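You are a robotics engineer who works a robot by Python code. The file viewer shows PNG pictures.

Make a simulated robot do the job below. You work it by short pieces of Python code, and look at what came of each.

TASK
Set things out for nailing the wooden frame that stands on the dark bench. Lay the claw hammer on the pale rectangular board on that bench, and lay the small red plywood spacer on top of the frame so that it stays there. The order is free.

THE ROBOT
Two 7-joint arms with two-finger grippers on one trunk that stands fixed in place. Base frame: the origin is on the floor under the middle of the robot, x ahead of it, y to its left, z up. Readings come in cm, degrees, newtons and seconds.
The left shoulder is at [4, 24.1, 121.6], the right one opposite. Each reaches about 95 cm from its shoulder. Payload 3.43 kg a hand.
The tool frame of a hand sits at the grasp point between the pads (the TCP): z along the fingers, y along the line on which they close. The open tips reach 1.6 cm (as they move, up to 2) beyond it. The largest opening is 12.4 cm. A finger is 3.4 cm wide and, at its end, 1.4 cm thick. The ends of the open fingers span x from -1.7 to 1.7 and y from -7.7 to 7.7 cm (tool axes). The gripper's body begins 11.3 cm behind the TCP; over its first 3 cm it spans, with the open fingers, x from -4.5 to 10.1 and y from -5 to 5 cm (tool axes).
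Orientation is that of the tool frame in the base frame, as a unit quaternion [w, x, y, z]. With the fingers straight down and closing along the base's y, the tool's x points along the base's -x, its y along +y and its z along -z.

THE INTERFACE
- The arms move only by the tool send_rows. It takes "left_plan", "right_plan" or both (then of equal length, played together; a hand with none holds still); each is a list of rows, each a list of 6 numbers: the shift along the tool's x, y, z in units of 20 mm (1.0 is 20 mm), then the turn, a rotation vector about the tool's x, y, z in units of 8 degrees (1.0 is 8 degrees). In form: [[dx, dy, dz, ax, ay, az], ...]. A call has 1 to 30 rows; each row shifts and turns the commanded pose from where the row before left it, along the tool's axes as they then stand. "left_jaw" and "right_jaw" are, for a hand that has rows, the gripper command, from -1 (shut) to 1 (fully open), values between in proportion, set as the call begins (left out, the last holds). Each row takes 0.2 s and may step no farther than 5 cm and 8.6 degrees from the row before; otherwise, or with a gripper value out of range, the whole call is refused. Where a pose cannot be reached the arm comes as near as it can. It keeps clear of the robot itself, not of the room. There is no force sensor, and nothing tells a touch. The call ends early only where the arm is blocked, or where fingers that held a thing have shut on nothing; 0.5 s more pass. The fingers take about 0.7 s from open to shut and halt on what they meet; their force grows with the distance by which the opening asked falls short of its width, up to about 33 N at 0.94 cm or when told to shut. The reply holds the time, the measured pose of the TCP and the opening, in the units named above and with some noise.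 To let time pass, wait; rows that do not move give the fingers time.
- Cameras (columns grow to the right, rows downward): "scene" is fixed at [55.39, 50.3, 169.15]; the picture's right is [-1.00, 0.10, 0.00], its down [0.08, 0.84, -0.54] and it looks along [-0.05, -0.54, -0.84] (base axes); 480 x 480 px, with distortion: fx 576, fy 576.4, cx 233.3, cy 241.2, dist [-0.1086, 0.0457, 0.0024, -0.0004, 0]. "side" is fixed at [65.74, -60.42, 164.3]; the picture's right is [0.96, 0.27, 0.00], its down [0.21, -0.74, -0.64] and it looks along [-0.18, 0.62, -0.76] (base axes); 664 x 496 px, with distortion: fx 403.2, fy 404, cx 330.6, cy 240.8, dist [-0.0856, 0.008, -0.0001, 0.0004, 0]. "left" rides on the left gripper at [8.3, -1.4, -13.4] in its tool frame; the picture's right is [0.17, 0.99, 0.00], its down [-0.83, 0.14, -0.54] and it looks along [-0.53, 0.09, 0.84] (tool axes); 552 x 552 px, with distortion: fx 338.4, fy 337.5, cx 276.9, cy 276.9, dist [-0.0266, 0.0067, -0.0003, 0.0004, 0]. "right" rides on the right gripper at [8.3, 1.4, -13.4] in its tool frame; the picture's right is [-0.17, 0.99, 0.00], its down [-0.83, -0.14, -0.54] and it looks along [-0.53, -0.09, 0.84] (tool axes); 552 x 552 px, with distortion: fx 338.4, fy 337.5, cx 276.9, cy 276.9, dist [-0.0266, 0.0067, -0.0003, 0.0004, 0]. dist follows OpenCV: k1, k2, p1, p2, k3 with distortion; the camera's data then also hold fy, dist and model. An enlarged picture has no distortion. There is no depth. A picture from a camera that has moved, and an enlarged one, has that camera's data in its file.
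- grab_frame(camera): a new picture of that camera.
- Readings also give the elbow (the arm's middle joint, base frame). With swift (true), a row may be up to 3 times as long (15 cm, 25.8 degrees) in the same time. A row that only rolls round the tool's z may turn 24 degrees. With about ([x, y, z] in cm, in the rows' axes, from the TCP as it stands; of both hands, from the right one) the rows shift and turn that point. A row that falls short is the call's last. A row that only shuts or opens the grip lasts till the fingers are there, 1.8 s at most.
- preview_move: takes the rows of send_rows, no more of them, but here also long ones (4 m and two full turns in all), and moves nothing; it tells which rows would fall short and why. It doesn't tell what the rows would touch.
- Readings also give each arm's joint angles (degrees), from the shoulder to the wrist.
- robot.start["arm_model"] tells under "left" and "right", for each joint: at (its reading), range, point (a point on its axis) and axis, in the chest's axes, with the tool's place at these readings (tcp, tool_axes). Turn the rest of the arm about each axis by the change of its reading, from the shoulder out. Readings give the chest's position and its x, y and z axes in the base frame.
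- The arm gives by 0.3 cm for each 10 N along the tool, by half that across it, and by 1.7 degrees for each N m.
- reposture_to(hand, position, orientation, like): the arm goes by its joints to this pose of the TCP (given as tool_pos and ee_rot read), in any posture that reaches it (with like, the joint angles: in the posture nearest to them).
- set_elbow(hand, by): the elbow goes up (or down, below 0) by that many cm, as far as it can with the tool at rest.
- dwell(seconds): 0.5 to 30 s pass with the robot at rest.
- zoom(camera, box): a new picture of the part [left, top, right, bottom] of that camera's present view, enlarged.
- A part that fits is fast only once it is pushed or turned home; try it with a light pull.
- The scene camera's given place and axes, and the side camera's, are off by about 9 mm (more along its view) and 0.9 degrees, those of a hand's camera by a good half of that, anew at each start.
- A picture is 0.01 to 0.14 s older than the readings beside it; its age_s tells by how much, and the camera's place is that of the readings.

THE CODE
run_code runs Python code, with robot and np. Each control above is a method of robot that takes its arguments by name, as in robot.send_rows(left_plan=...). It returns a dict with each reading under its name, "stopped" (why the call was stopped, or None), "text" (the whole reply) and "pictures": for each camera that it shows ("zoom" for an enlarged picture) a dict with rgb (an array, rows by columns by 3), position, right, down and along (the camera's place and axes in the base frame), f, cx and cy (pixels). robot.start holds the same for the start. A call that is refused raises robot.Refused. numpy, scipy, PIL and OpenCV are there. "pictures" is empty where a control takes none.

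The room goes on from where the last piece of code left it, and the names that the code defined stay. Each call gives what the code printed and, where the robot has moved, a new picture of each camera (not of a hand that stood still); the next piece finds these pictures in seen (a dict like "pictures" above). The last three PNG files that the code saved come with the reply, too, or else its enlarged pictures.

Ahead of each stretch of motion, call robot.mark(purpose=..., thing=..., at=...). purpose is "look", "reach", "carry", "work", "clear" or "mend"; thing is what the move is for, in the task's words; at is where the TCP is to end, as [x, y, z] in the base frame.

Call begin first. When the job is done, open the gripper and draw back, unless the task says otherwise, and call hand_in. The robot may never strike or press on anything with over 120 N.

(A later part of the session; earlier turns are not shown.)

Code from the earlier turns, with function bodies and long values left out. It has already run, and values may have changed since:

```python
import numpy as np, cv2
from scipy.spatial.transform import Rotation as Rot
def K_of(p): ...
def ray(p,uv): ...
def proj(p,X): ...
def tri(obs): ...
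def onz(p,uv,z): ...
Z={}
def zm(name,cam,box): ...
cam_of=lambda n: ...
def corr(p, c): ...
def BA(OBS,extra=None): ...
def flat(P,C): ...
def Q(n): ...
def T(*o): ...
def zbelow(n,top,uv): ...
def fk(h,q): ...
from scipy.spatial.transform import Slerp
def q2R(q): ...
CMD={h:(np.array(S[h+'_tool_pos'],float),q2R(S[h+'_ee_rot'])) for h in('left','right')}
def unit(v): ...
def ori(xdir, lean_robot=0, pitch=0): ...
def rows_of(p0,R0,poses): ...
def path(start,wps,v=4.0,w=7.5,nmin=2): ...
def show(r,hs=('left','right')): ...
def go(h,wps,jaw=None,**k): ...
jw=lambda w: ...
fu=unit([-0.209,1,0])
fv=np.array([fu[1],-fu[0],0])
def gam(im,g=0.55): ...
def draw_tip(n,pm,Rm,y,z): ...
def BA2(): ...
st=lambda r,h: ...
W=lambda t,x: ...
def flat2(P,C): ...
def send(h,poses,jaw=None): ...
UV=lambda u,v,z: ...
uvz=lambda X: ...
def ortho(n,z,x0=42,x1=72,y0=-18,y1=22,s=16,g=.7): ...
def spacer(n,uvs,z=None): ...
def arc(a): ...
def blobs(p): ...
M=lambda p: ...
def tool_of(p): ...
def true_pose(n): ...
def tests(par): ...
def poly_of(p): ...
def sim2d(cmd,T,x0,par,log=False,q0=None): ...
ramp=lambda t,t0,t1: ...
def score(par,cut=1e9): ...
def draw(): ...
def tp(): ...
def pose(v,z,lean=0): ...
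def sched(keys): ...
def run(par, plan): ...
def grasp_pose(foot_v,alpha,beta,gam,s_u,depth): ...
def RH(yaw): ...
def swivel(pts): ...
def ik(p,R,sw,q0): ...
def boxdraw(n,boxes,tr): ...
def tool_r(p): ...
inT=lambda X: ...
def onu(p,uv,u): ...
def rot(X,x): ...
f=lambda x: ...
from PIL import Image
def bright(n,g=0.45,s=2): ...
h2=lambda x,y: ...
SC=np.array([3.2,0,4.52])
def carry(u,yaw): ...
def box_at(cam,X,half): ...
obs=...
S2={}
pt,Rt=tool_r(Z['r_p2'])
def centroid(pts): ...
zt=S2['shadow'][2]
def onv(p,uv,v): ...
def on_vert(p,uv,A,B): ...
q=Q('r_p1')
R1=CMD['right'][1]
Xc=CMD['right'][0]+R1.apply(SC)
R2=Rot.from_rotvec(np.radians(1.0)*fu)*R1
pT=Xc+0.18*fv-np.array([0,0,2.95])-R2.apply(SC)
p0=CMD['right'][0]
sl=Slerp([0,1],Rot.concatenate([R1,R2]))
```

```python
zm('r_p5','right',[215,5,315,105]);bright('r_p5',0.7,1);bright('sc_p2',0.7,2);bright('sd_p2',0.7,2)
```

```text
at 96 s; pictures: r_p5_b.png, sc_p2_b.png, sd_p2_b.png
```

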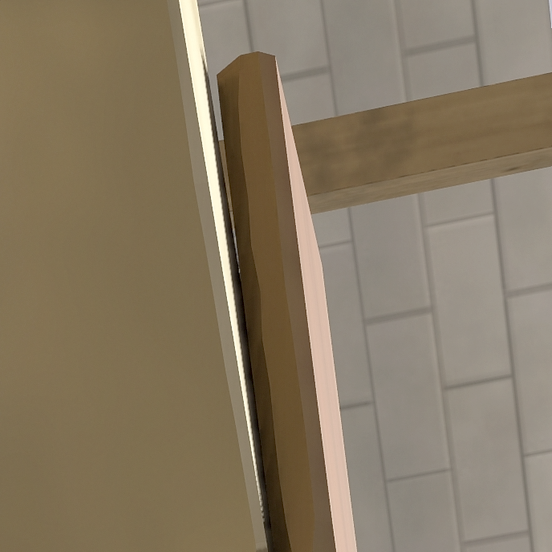

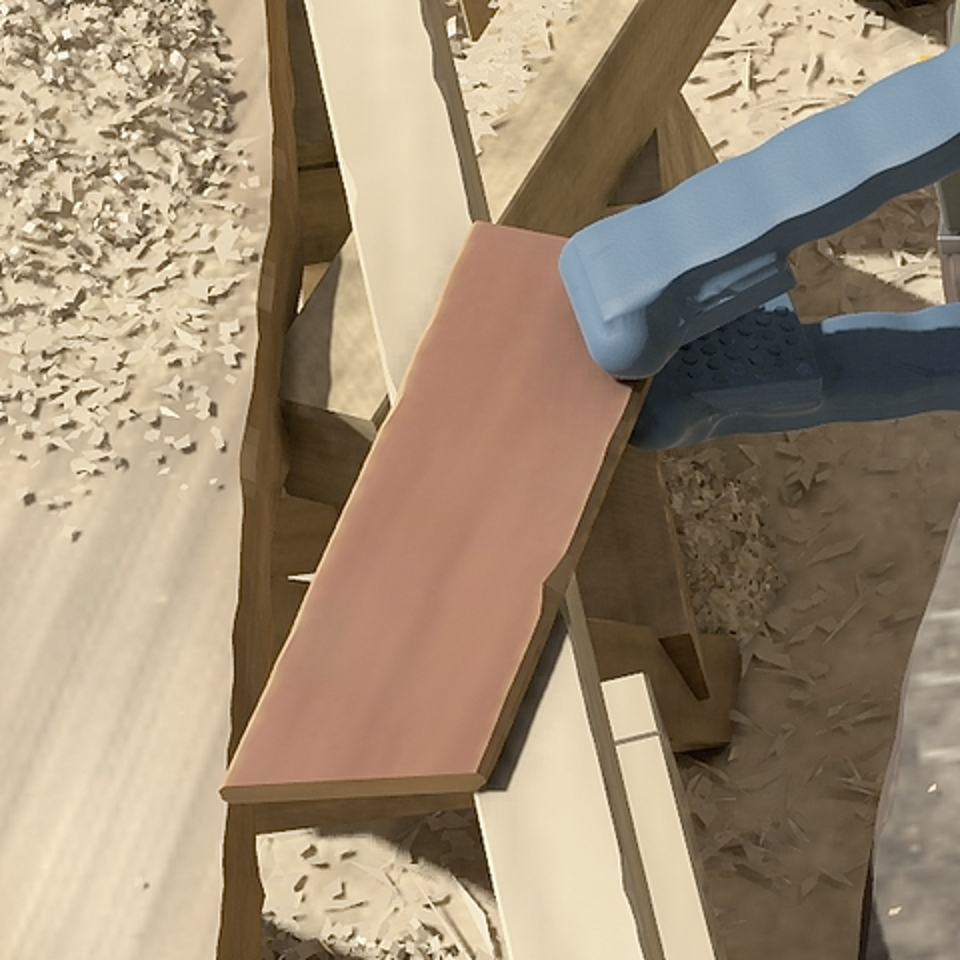

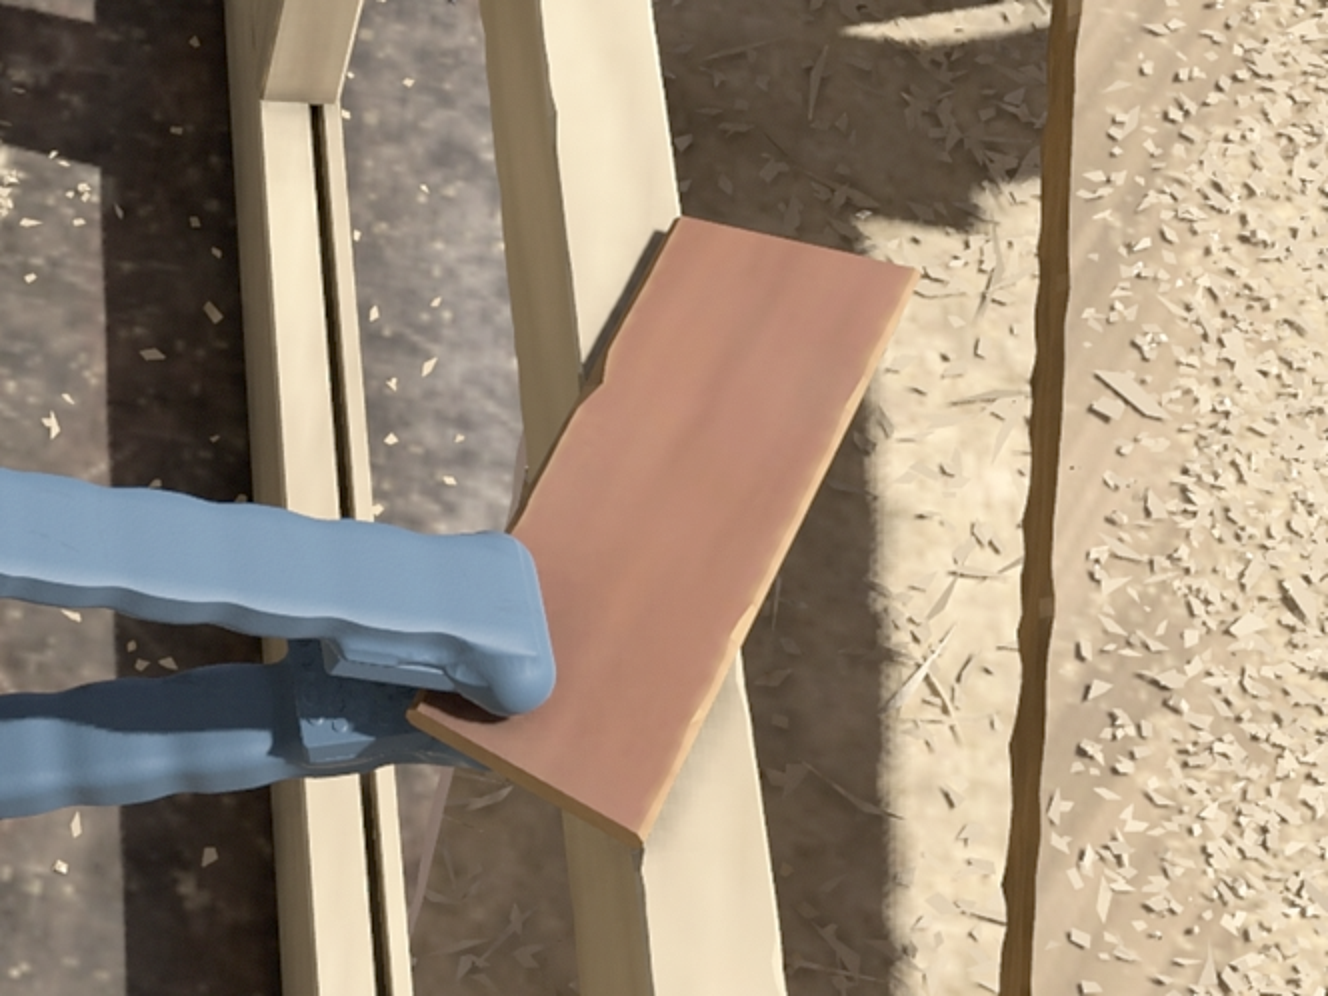

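```python
obs={'N+':(h2(479,773),h2(683,217)),'F+':(h2(224,786),h2(917,268)),'F-':(h2(476,222),h2(640,834))}
S3={}
for k,(a,b) in obs.items():
    X,e=T(('sc_p2',a),('sd_p2',b));S3[k]=X;print(k,e,uvz(X))
S3['N-']=onz(Q('sd_p2'),h2(412,708),S3['F-'][2]);print(uvz(S3['N-']))
print('centroid',uvz(centroid([S3[k] for k in['N-','N+','F+','F-']])))
for n,pts in {'sc_p2':[(304,0),(420,0),(508,958),(642,958)],'sd_p2':[(541,0),(652,0),(655,994),(785,994)]}.items():
    for q in pts: print(n,q,uvz(onz(Q(n),h2(*q),100.43)))
p0,R2=CMD['right']
wb=[(p0-R2.apply([0,0,5.]),R2),(p0-R2.apply([0,0,14.])-2*fu,R2)]
poses,rows=path(CMD['right'],wb,v=3);print(len(rows),robot.preview_move(right_plan=rows)['text'],uvz(wb[-1][0]))
```

```text
N+ [0.01, 0.01] [-21.85  70.89 101.04]
F+ [0.03, 0.03] [-22.86  75.26 101.13]
F- [0.03, 0.03] [-35.65  68.69 100.98]
[-33.37  64.87 100.98]
centroid [-28.47  69.95 101.04]
sc_p2 (304, 0) [-43.59  71.09 100.43]
sc_p2 (420, 0) [-42.86  68.82 100.43]
sc_p2 (508, 958) [-18.04  71.12 100.43]
sc_p2 (642, 958) [-17.32  68.85 100.43]
sd_p2 (541, 0) [-15.82  68.79 100.43]
sd_p2 (652, 0) [-15.66  71.07 100.43]
sd_p2 (655, 994) [-38.42  68.74 100.43]
sd_p2 (785, 994) [-38.26  70.96 100.43]
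7 every row is in reach [-35.22  51.86 100.97]
at 96 s; pictures: scene, side
```

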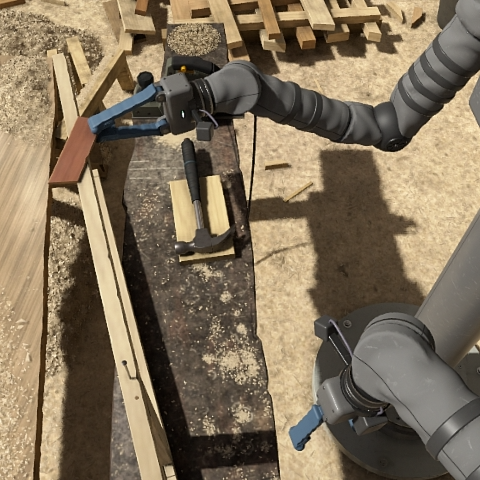

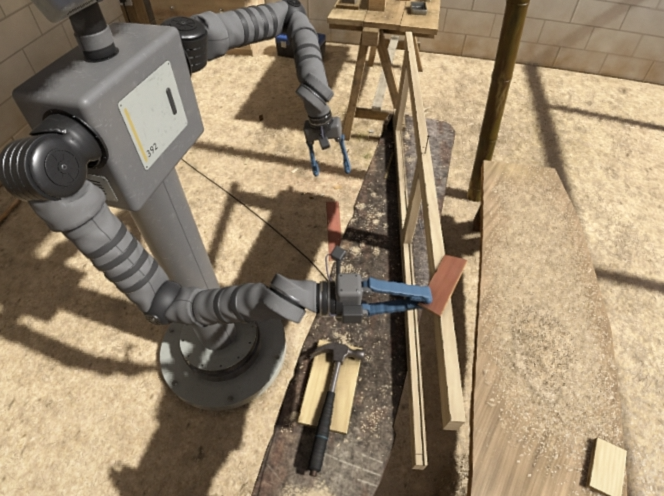

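```python
robot.mark(purpose='clear',thing='red plywood spacer',at=[float(x) for x in wb[-1][0]])
r=send('right',[CMD['right']],jaw=jw(3.0))
zm('sc_p3','scene',[24,92,134,202]);zm('sd_p3','side',[378,234,506,330]);zm('r_p6','right',[130,0,490,360])
```

```text
t 97.0 stopped None
right [70.82, -17.76, 100.74] cmd [ 70.96 -17.86 100.72] dR [ 0.01 -0.43 -0.25] w 3.0 q [15.7, 3.0, -1.5, 104.1, -159.8, 38.4, -122.5] elbow [16.73, -26.05, 87.0]
at 97 s; pictures: scene, right, side, sc_p3.png, sd_p3.png, r_p6.png
```

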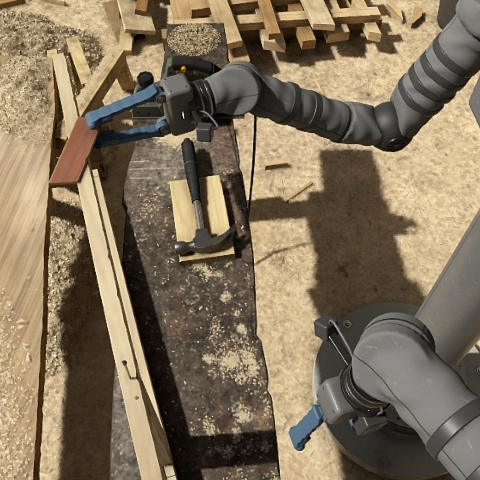

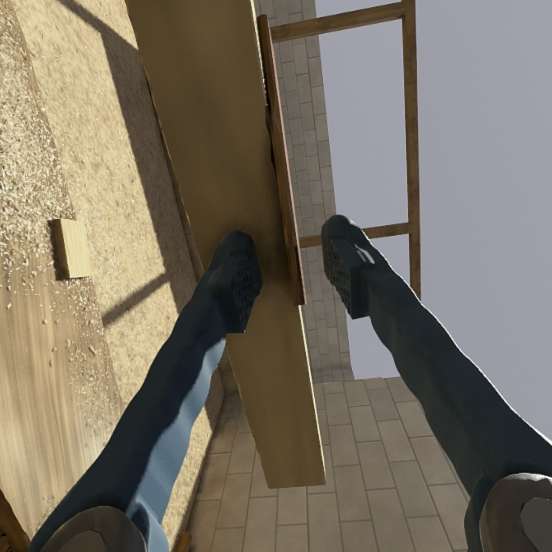

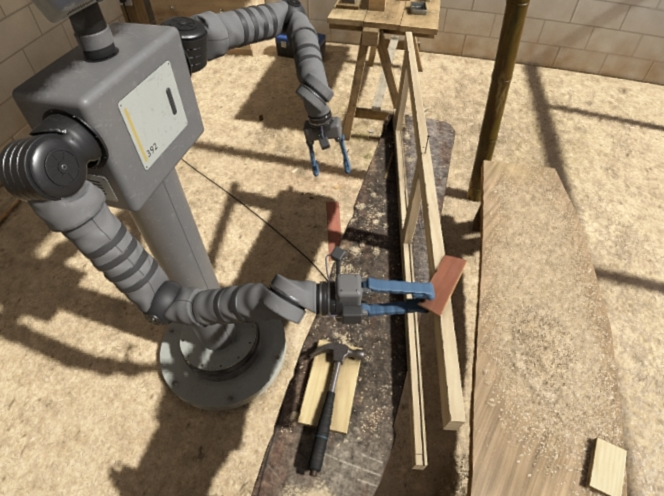

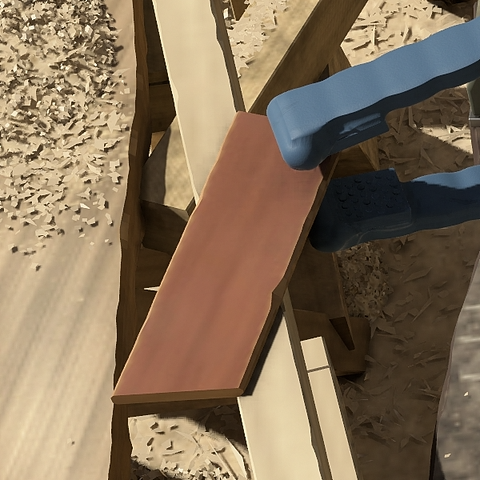

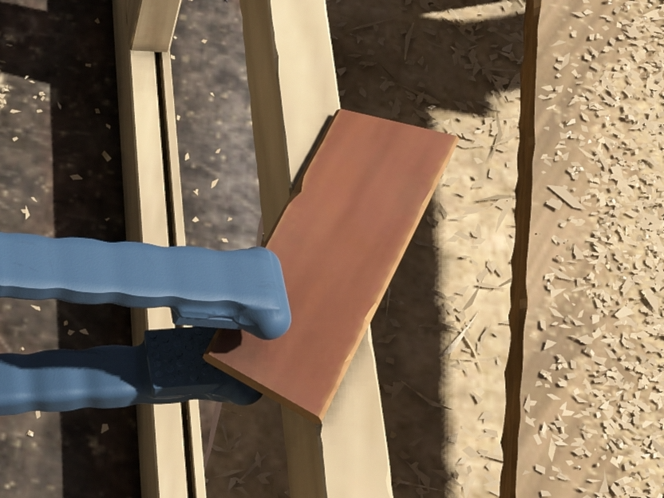

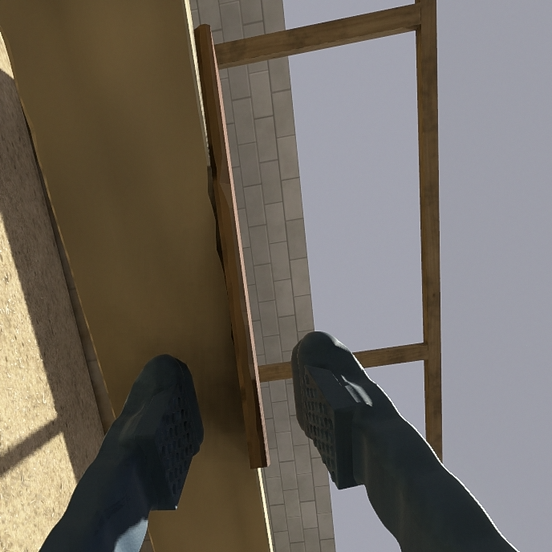

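```python
r=go('right',wb,jaw=jw(8.0),v=3)
zm('sc_f1','scene',[24,92,134,202]);zm('sd_f1','side',[378,234,506,330]);zm('sc_f2','scene',[125,115,285,275])
```

```text
7 rows
t 98.9 stopped None
right [57.88, -23.84, 100.97] cmd [ 57.97 -23.87 100.97] dR [-0.03 -0.2  -0.25] w 8.02 q [-3.5, 10.7, 5.7, 126.5, -153.4, 42.5, -121.3] elbow [4.81, -31.32, 85.29]
at 99 s; pictures: scene, right, side, sc_f1.png, sd_f1.png, sc_f2.png
```

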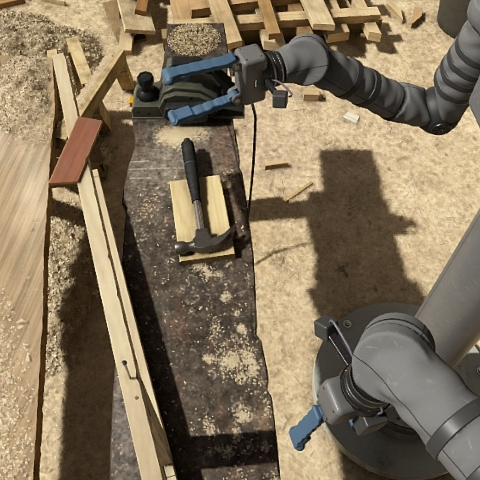

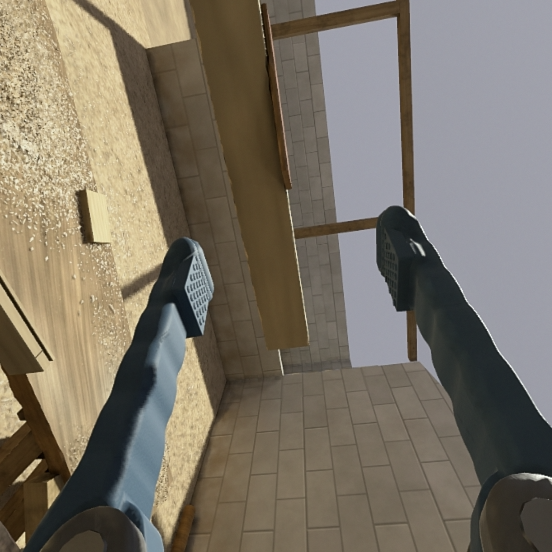

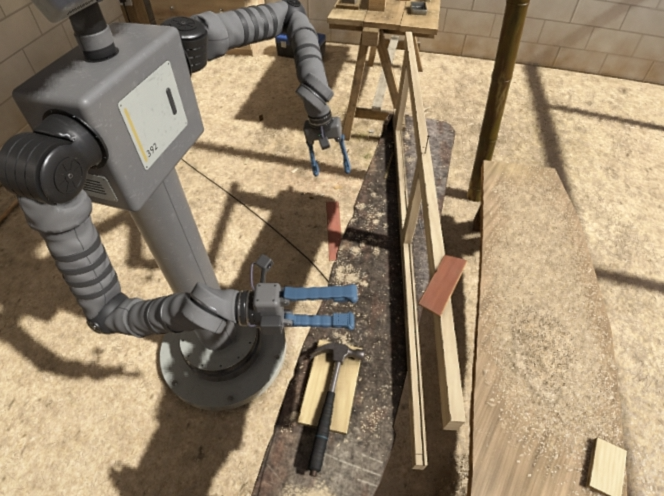

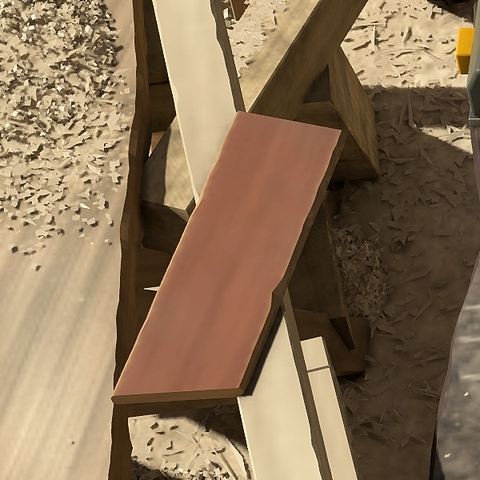

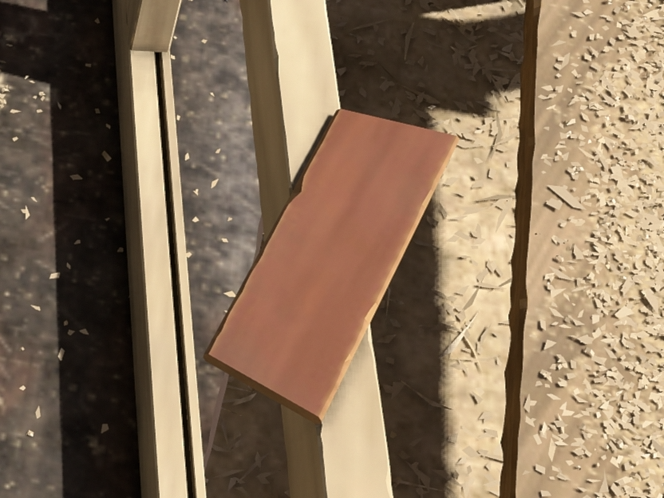

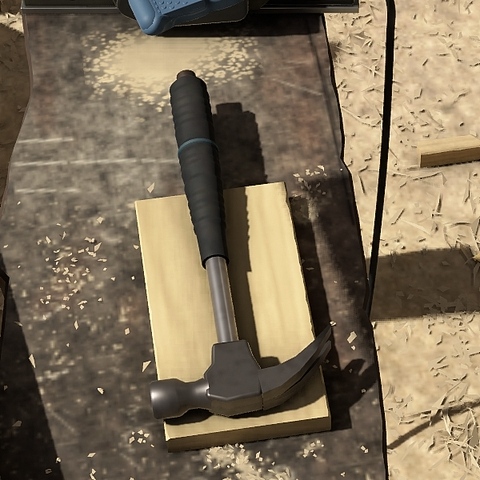

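```python
robot.dwell(seconds=2)
zm('sd_f3','side',[378,234,506,330])
a=cv2.cvtColor(Z['sd_f1']['rgb'],cv2.COLOR_RGB2GRAY).astype(np.float32)[90:440,190:470];b=cv2.cvtColor(Z['sd_f3']['rgb'],cv2.COLOR_RGB2GRAY).astype(np.float32)[90:440,190:470]
print('mean diff',np.abs(a-b).mean(),'max blurred',np.abs(cv2.GaussianBlur(a-b,(5,5),0)).max())
for cam in ('scene','side'):
    s=robot.start['pictures'][cam]['rgb'];n=robot.grab_frame(camera=cam)['pictures'][cam]['rgb']
    Image.fromarray(np.hstack([s,n])).save('cmp_'+cam+'.png')
```

```text
mean diff 0.7834796 max blurred 2.0273438
at 101 s; pictures: scene, side, sd_f3.png, cmp_scene.png, cmp_side.png
```

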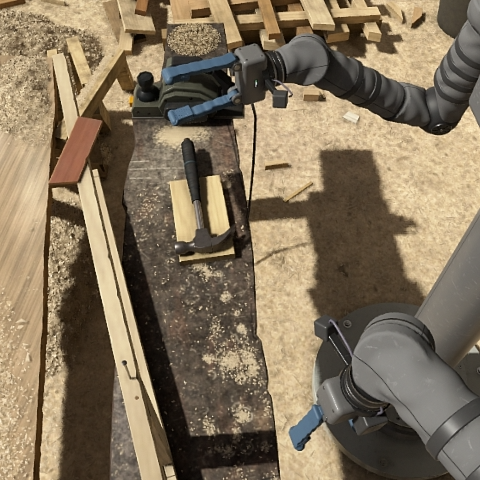

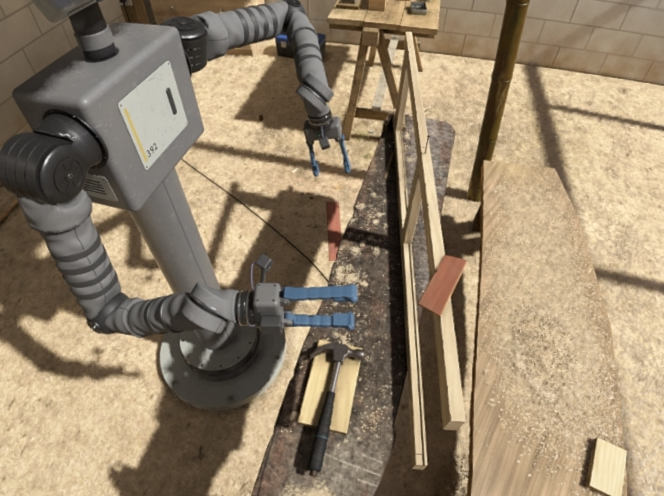

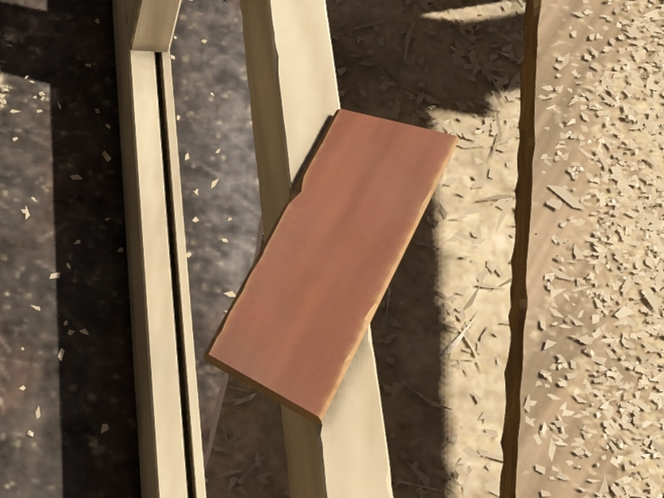

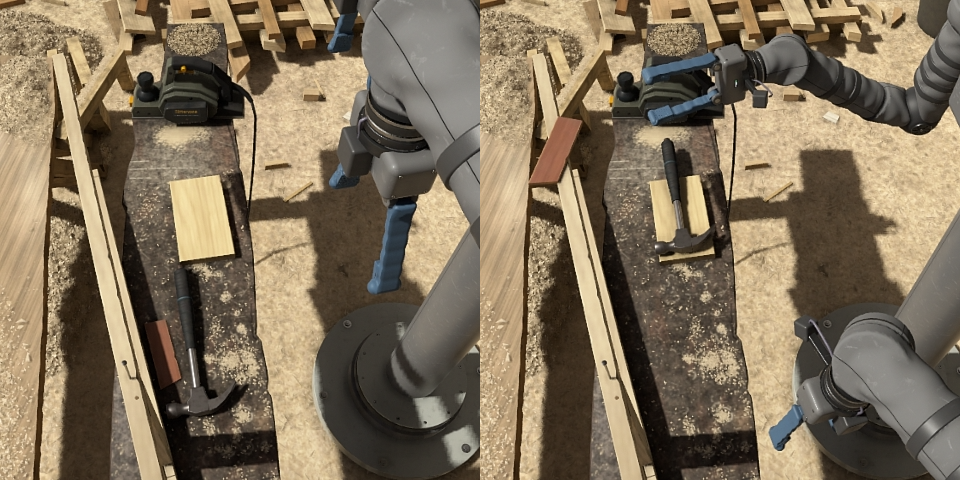

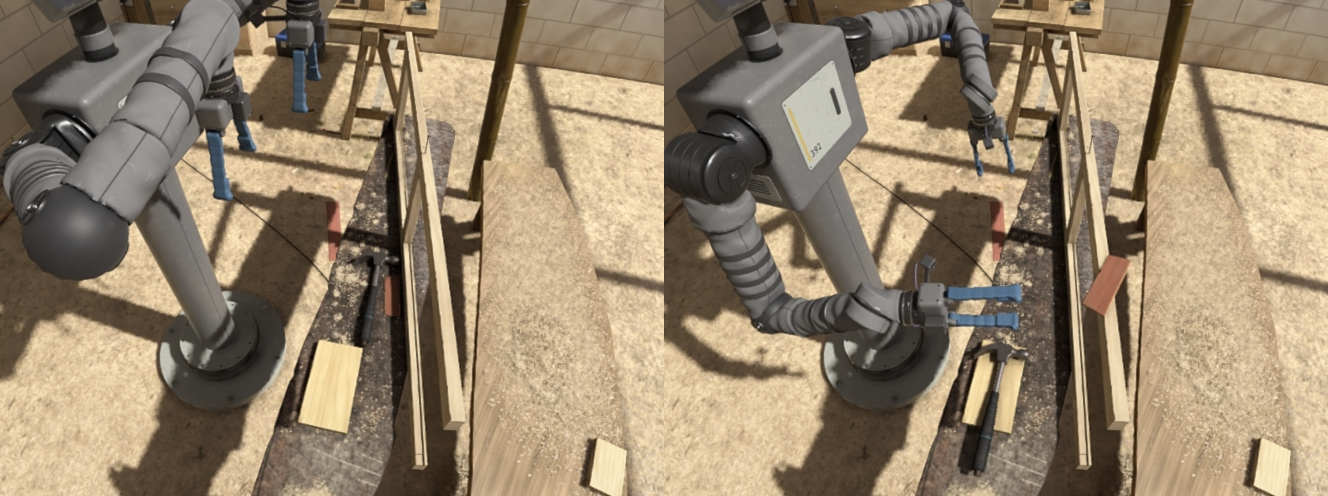

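Request:
hand_in()

```text
Handed in.
```

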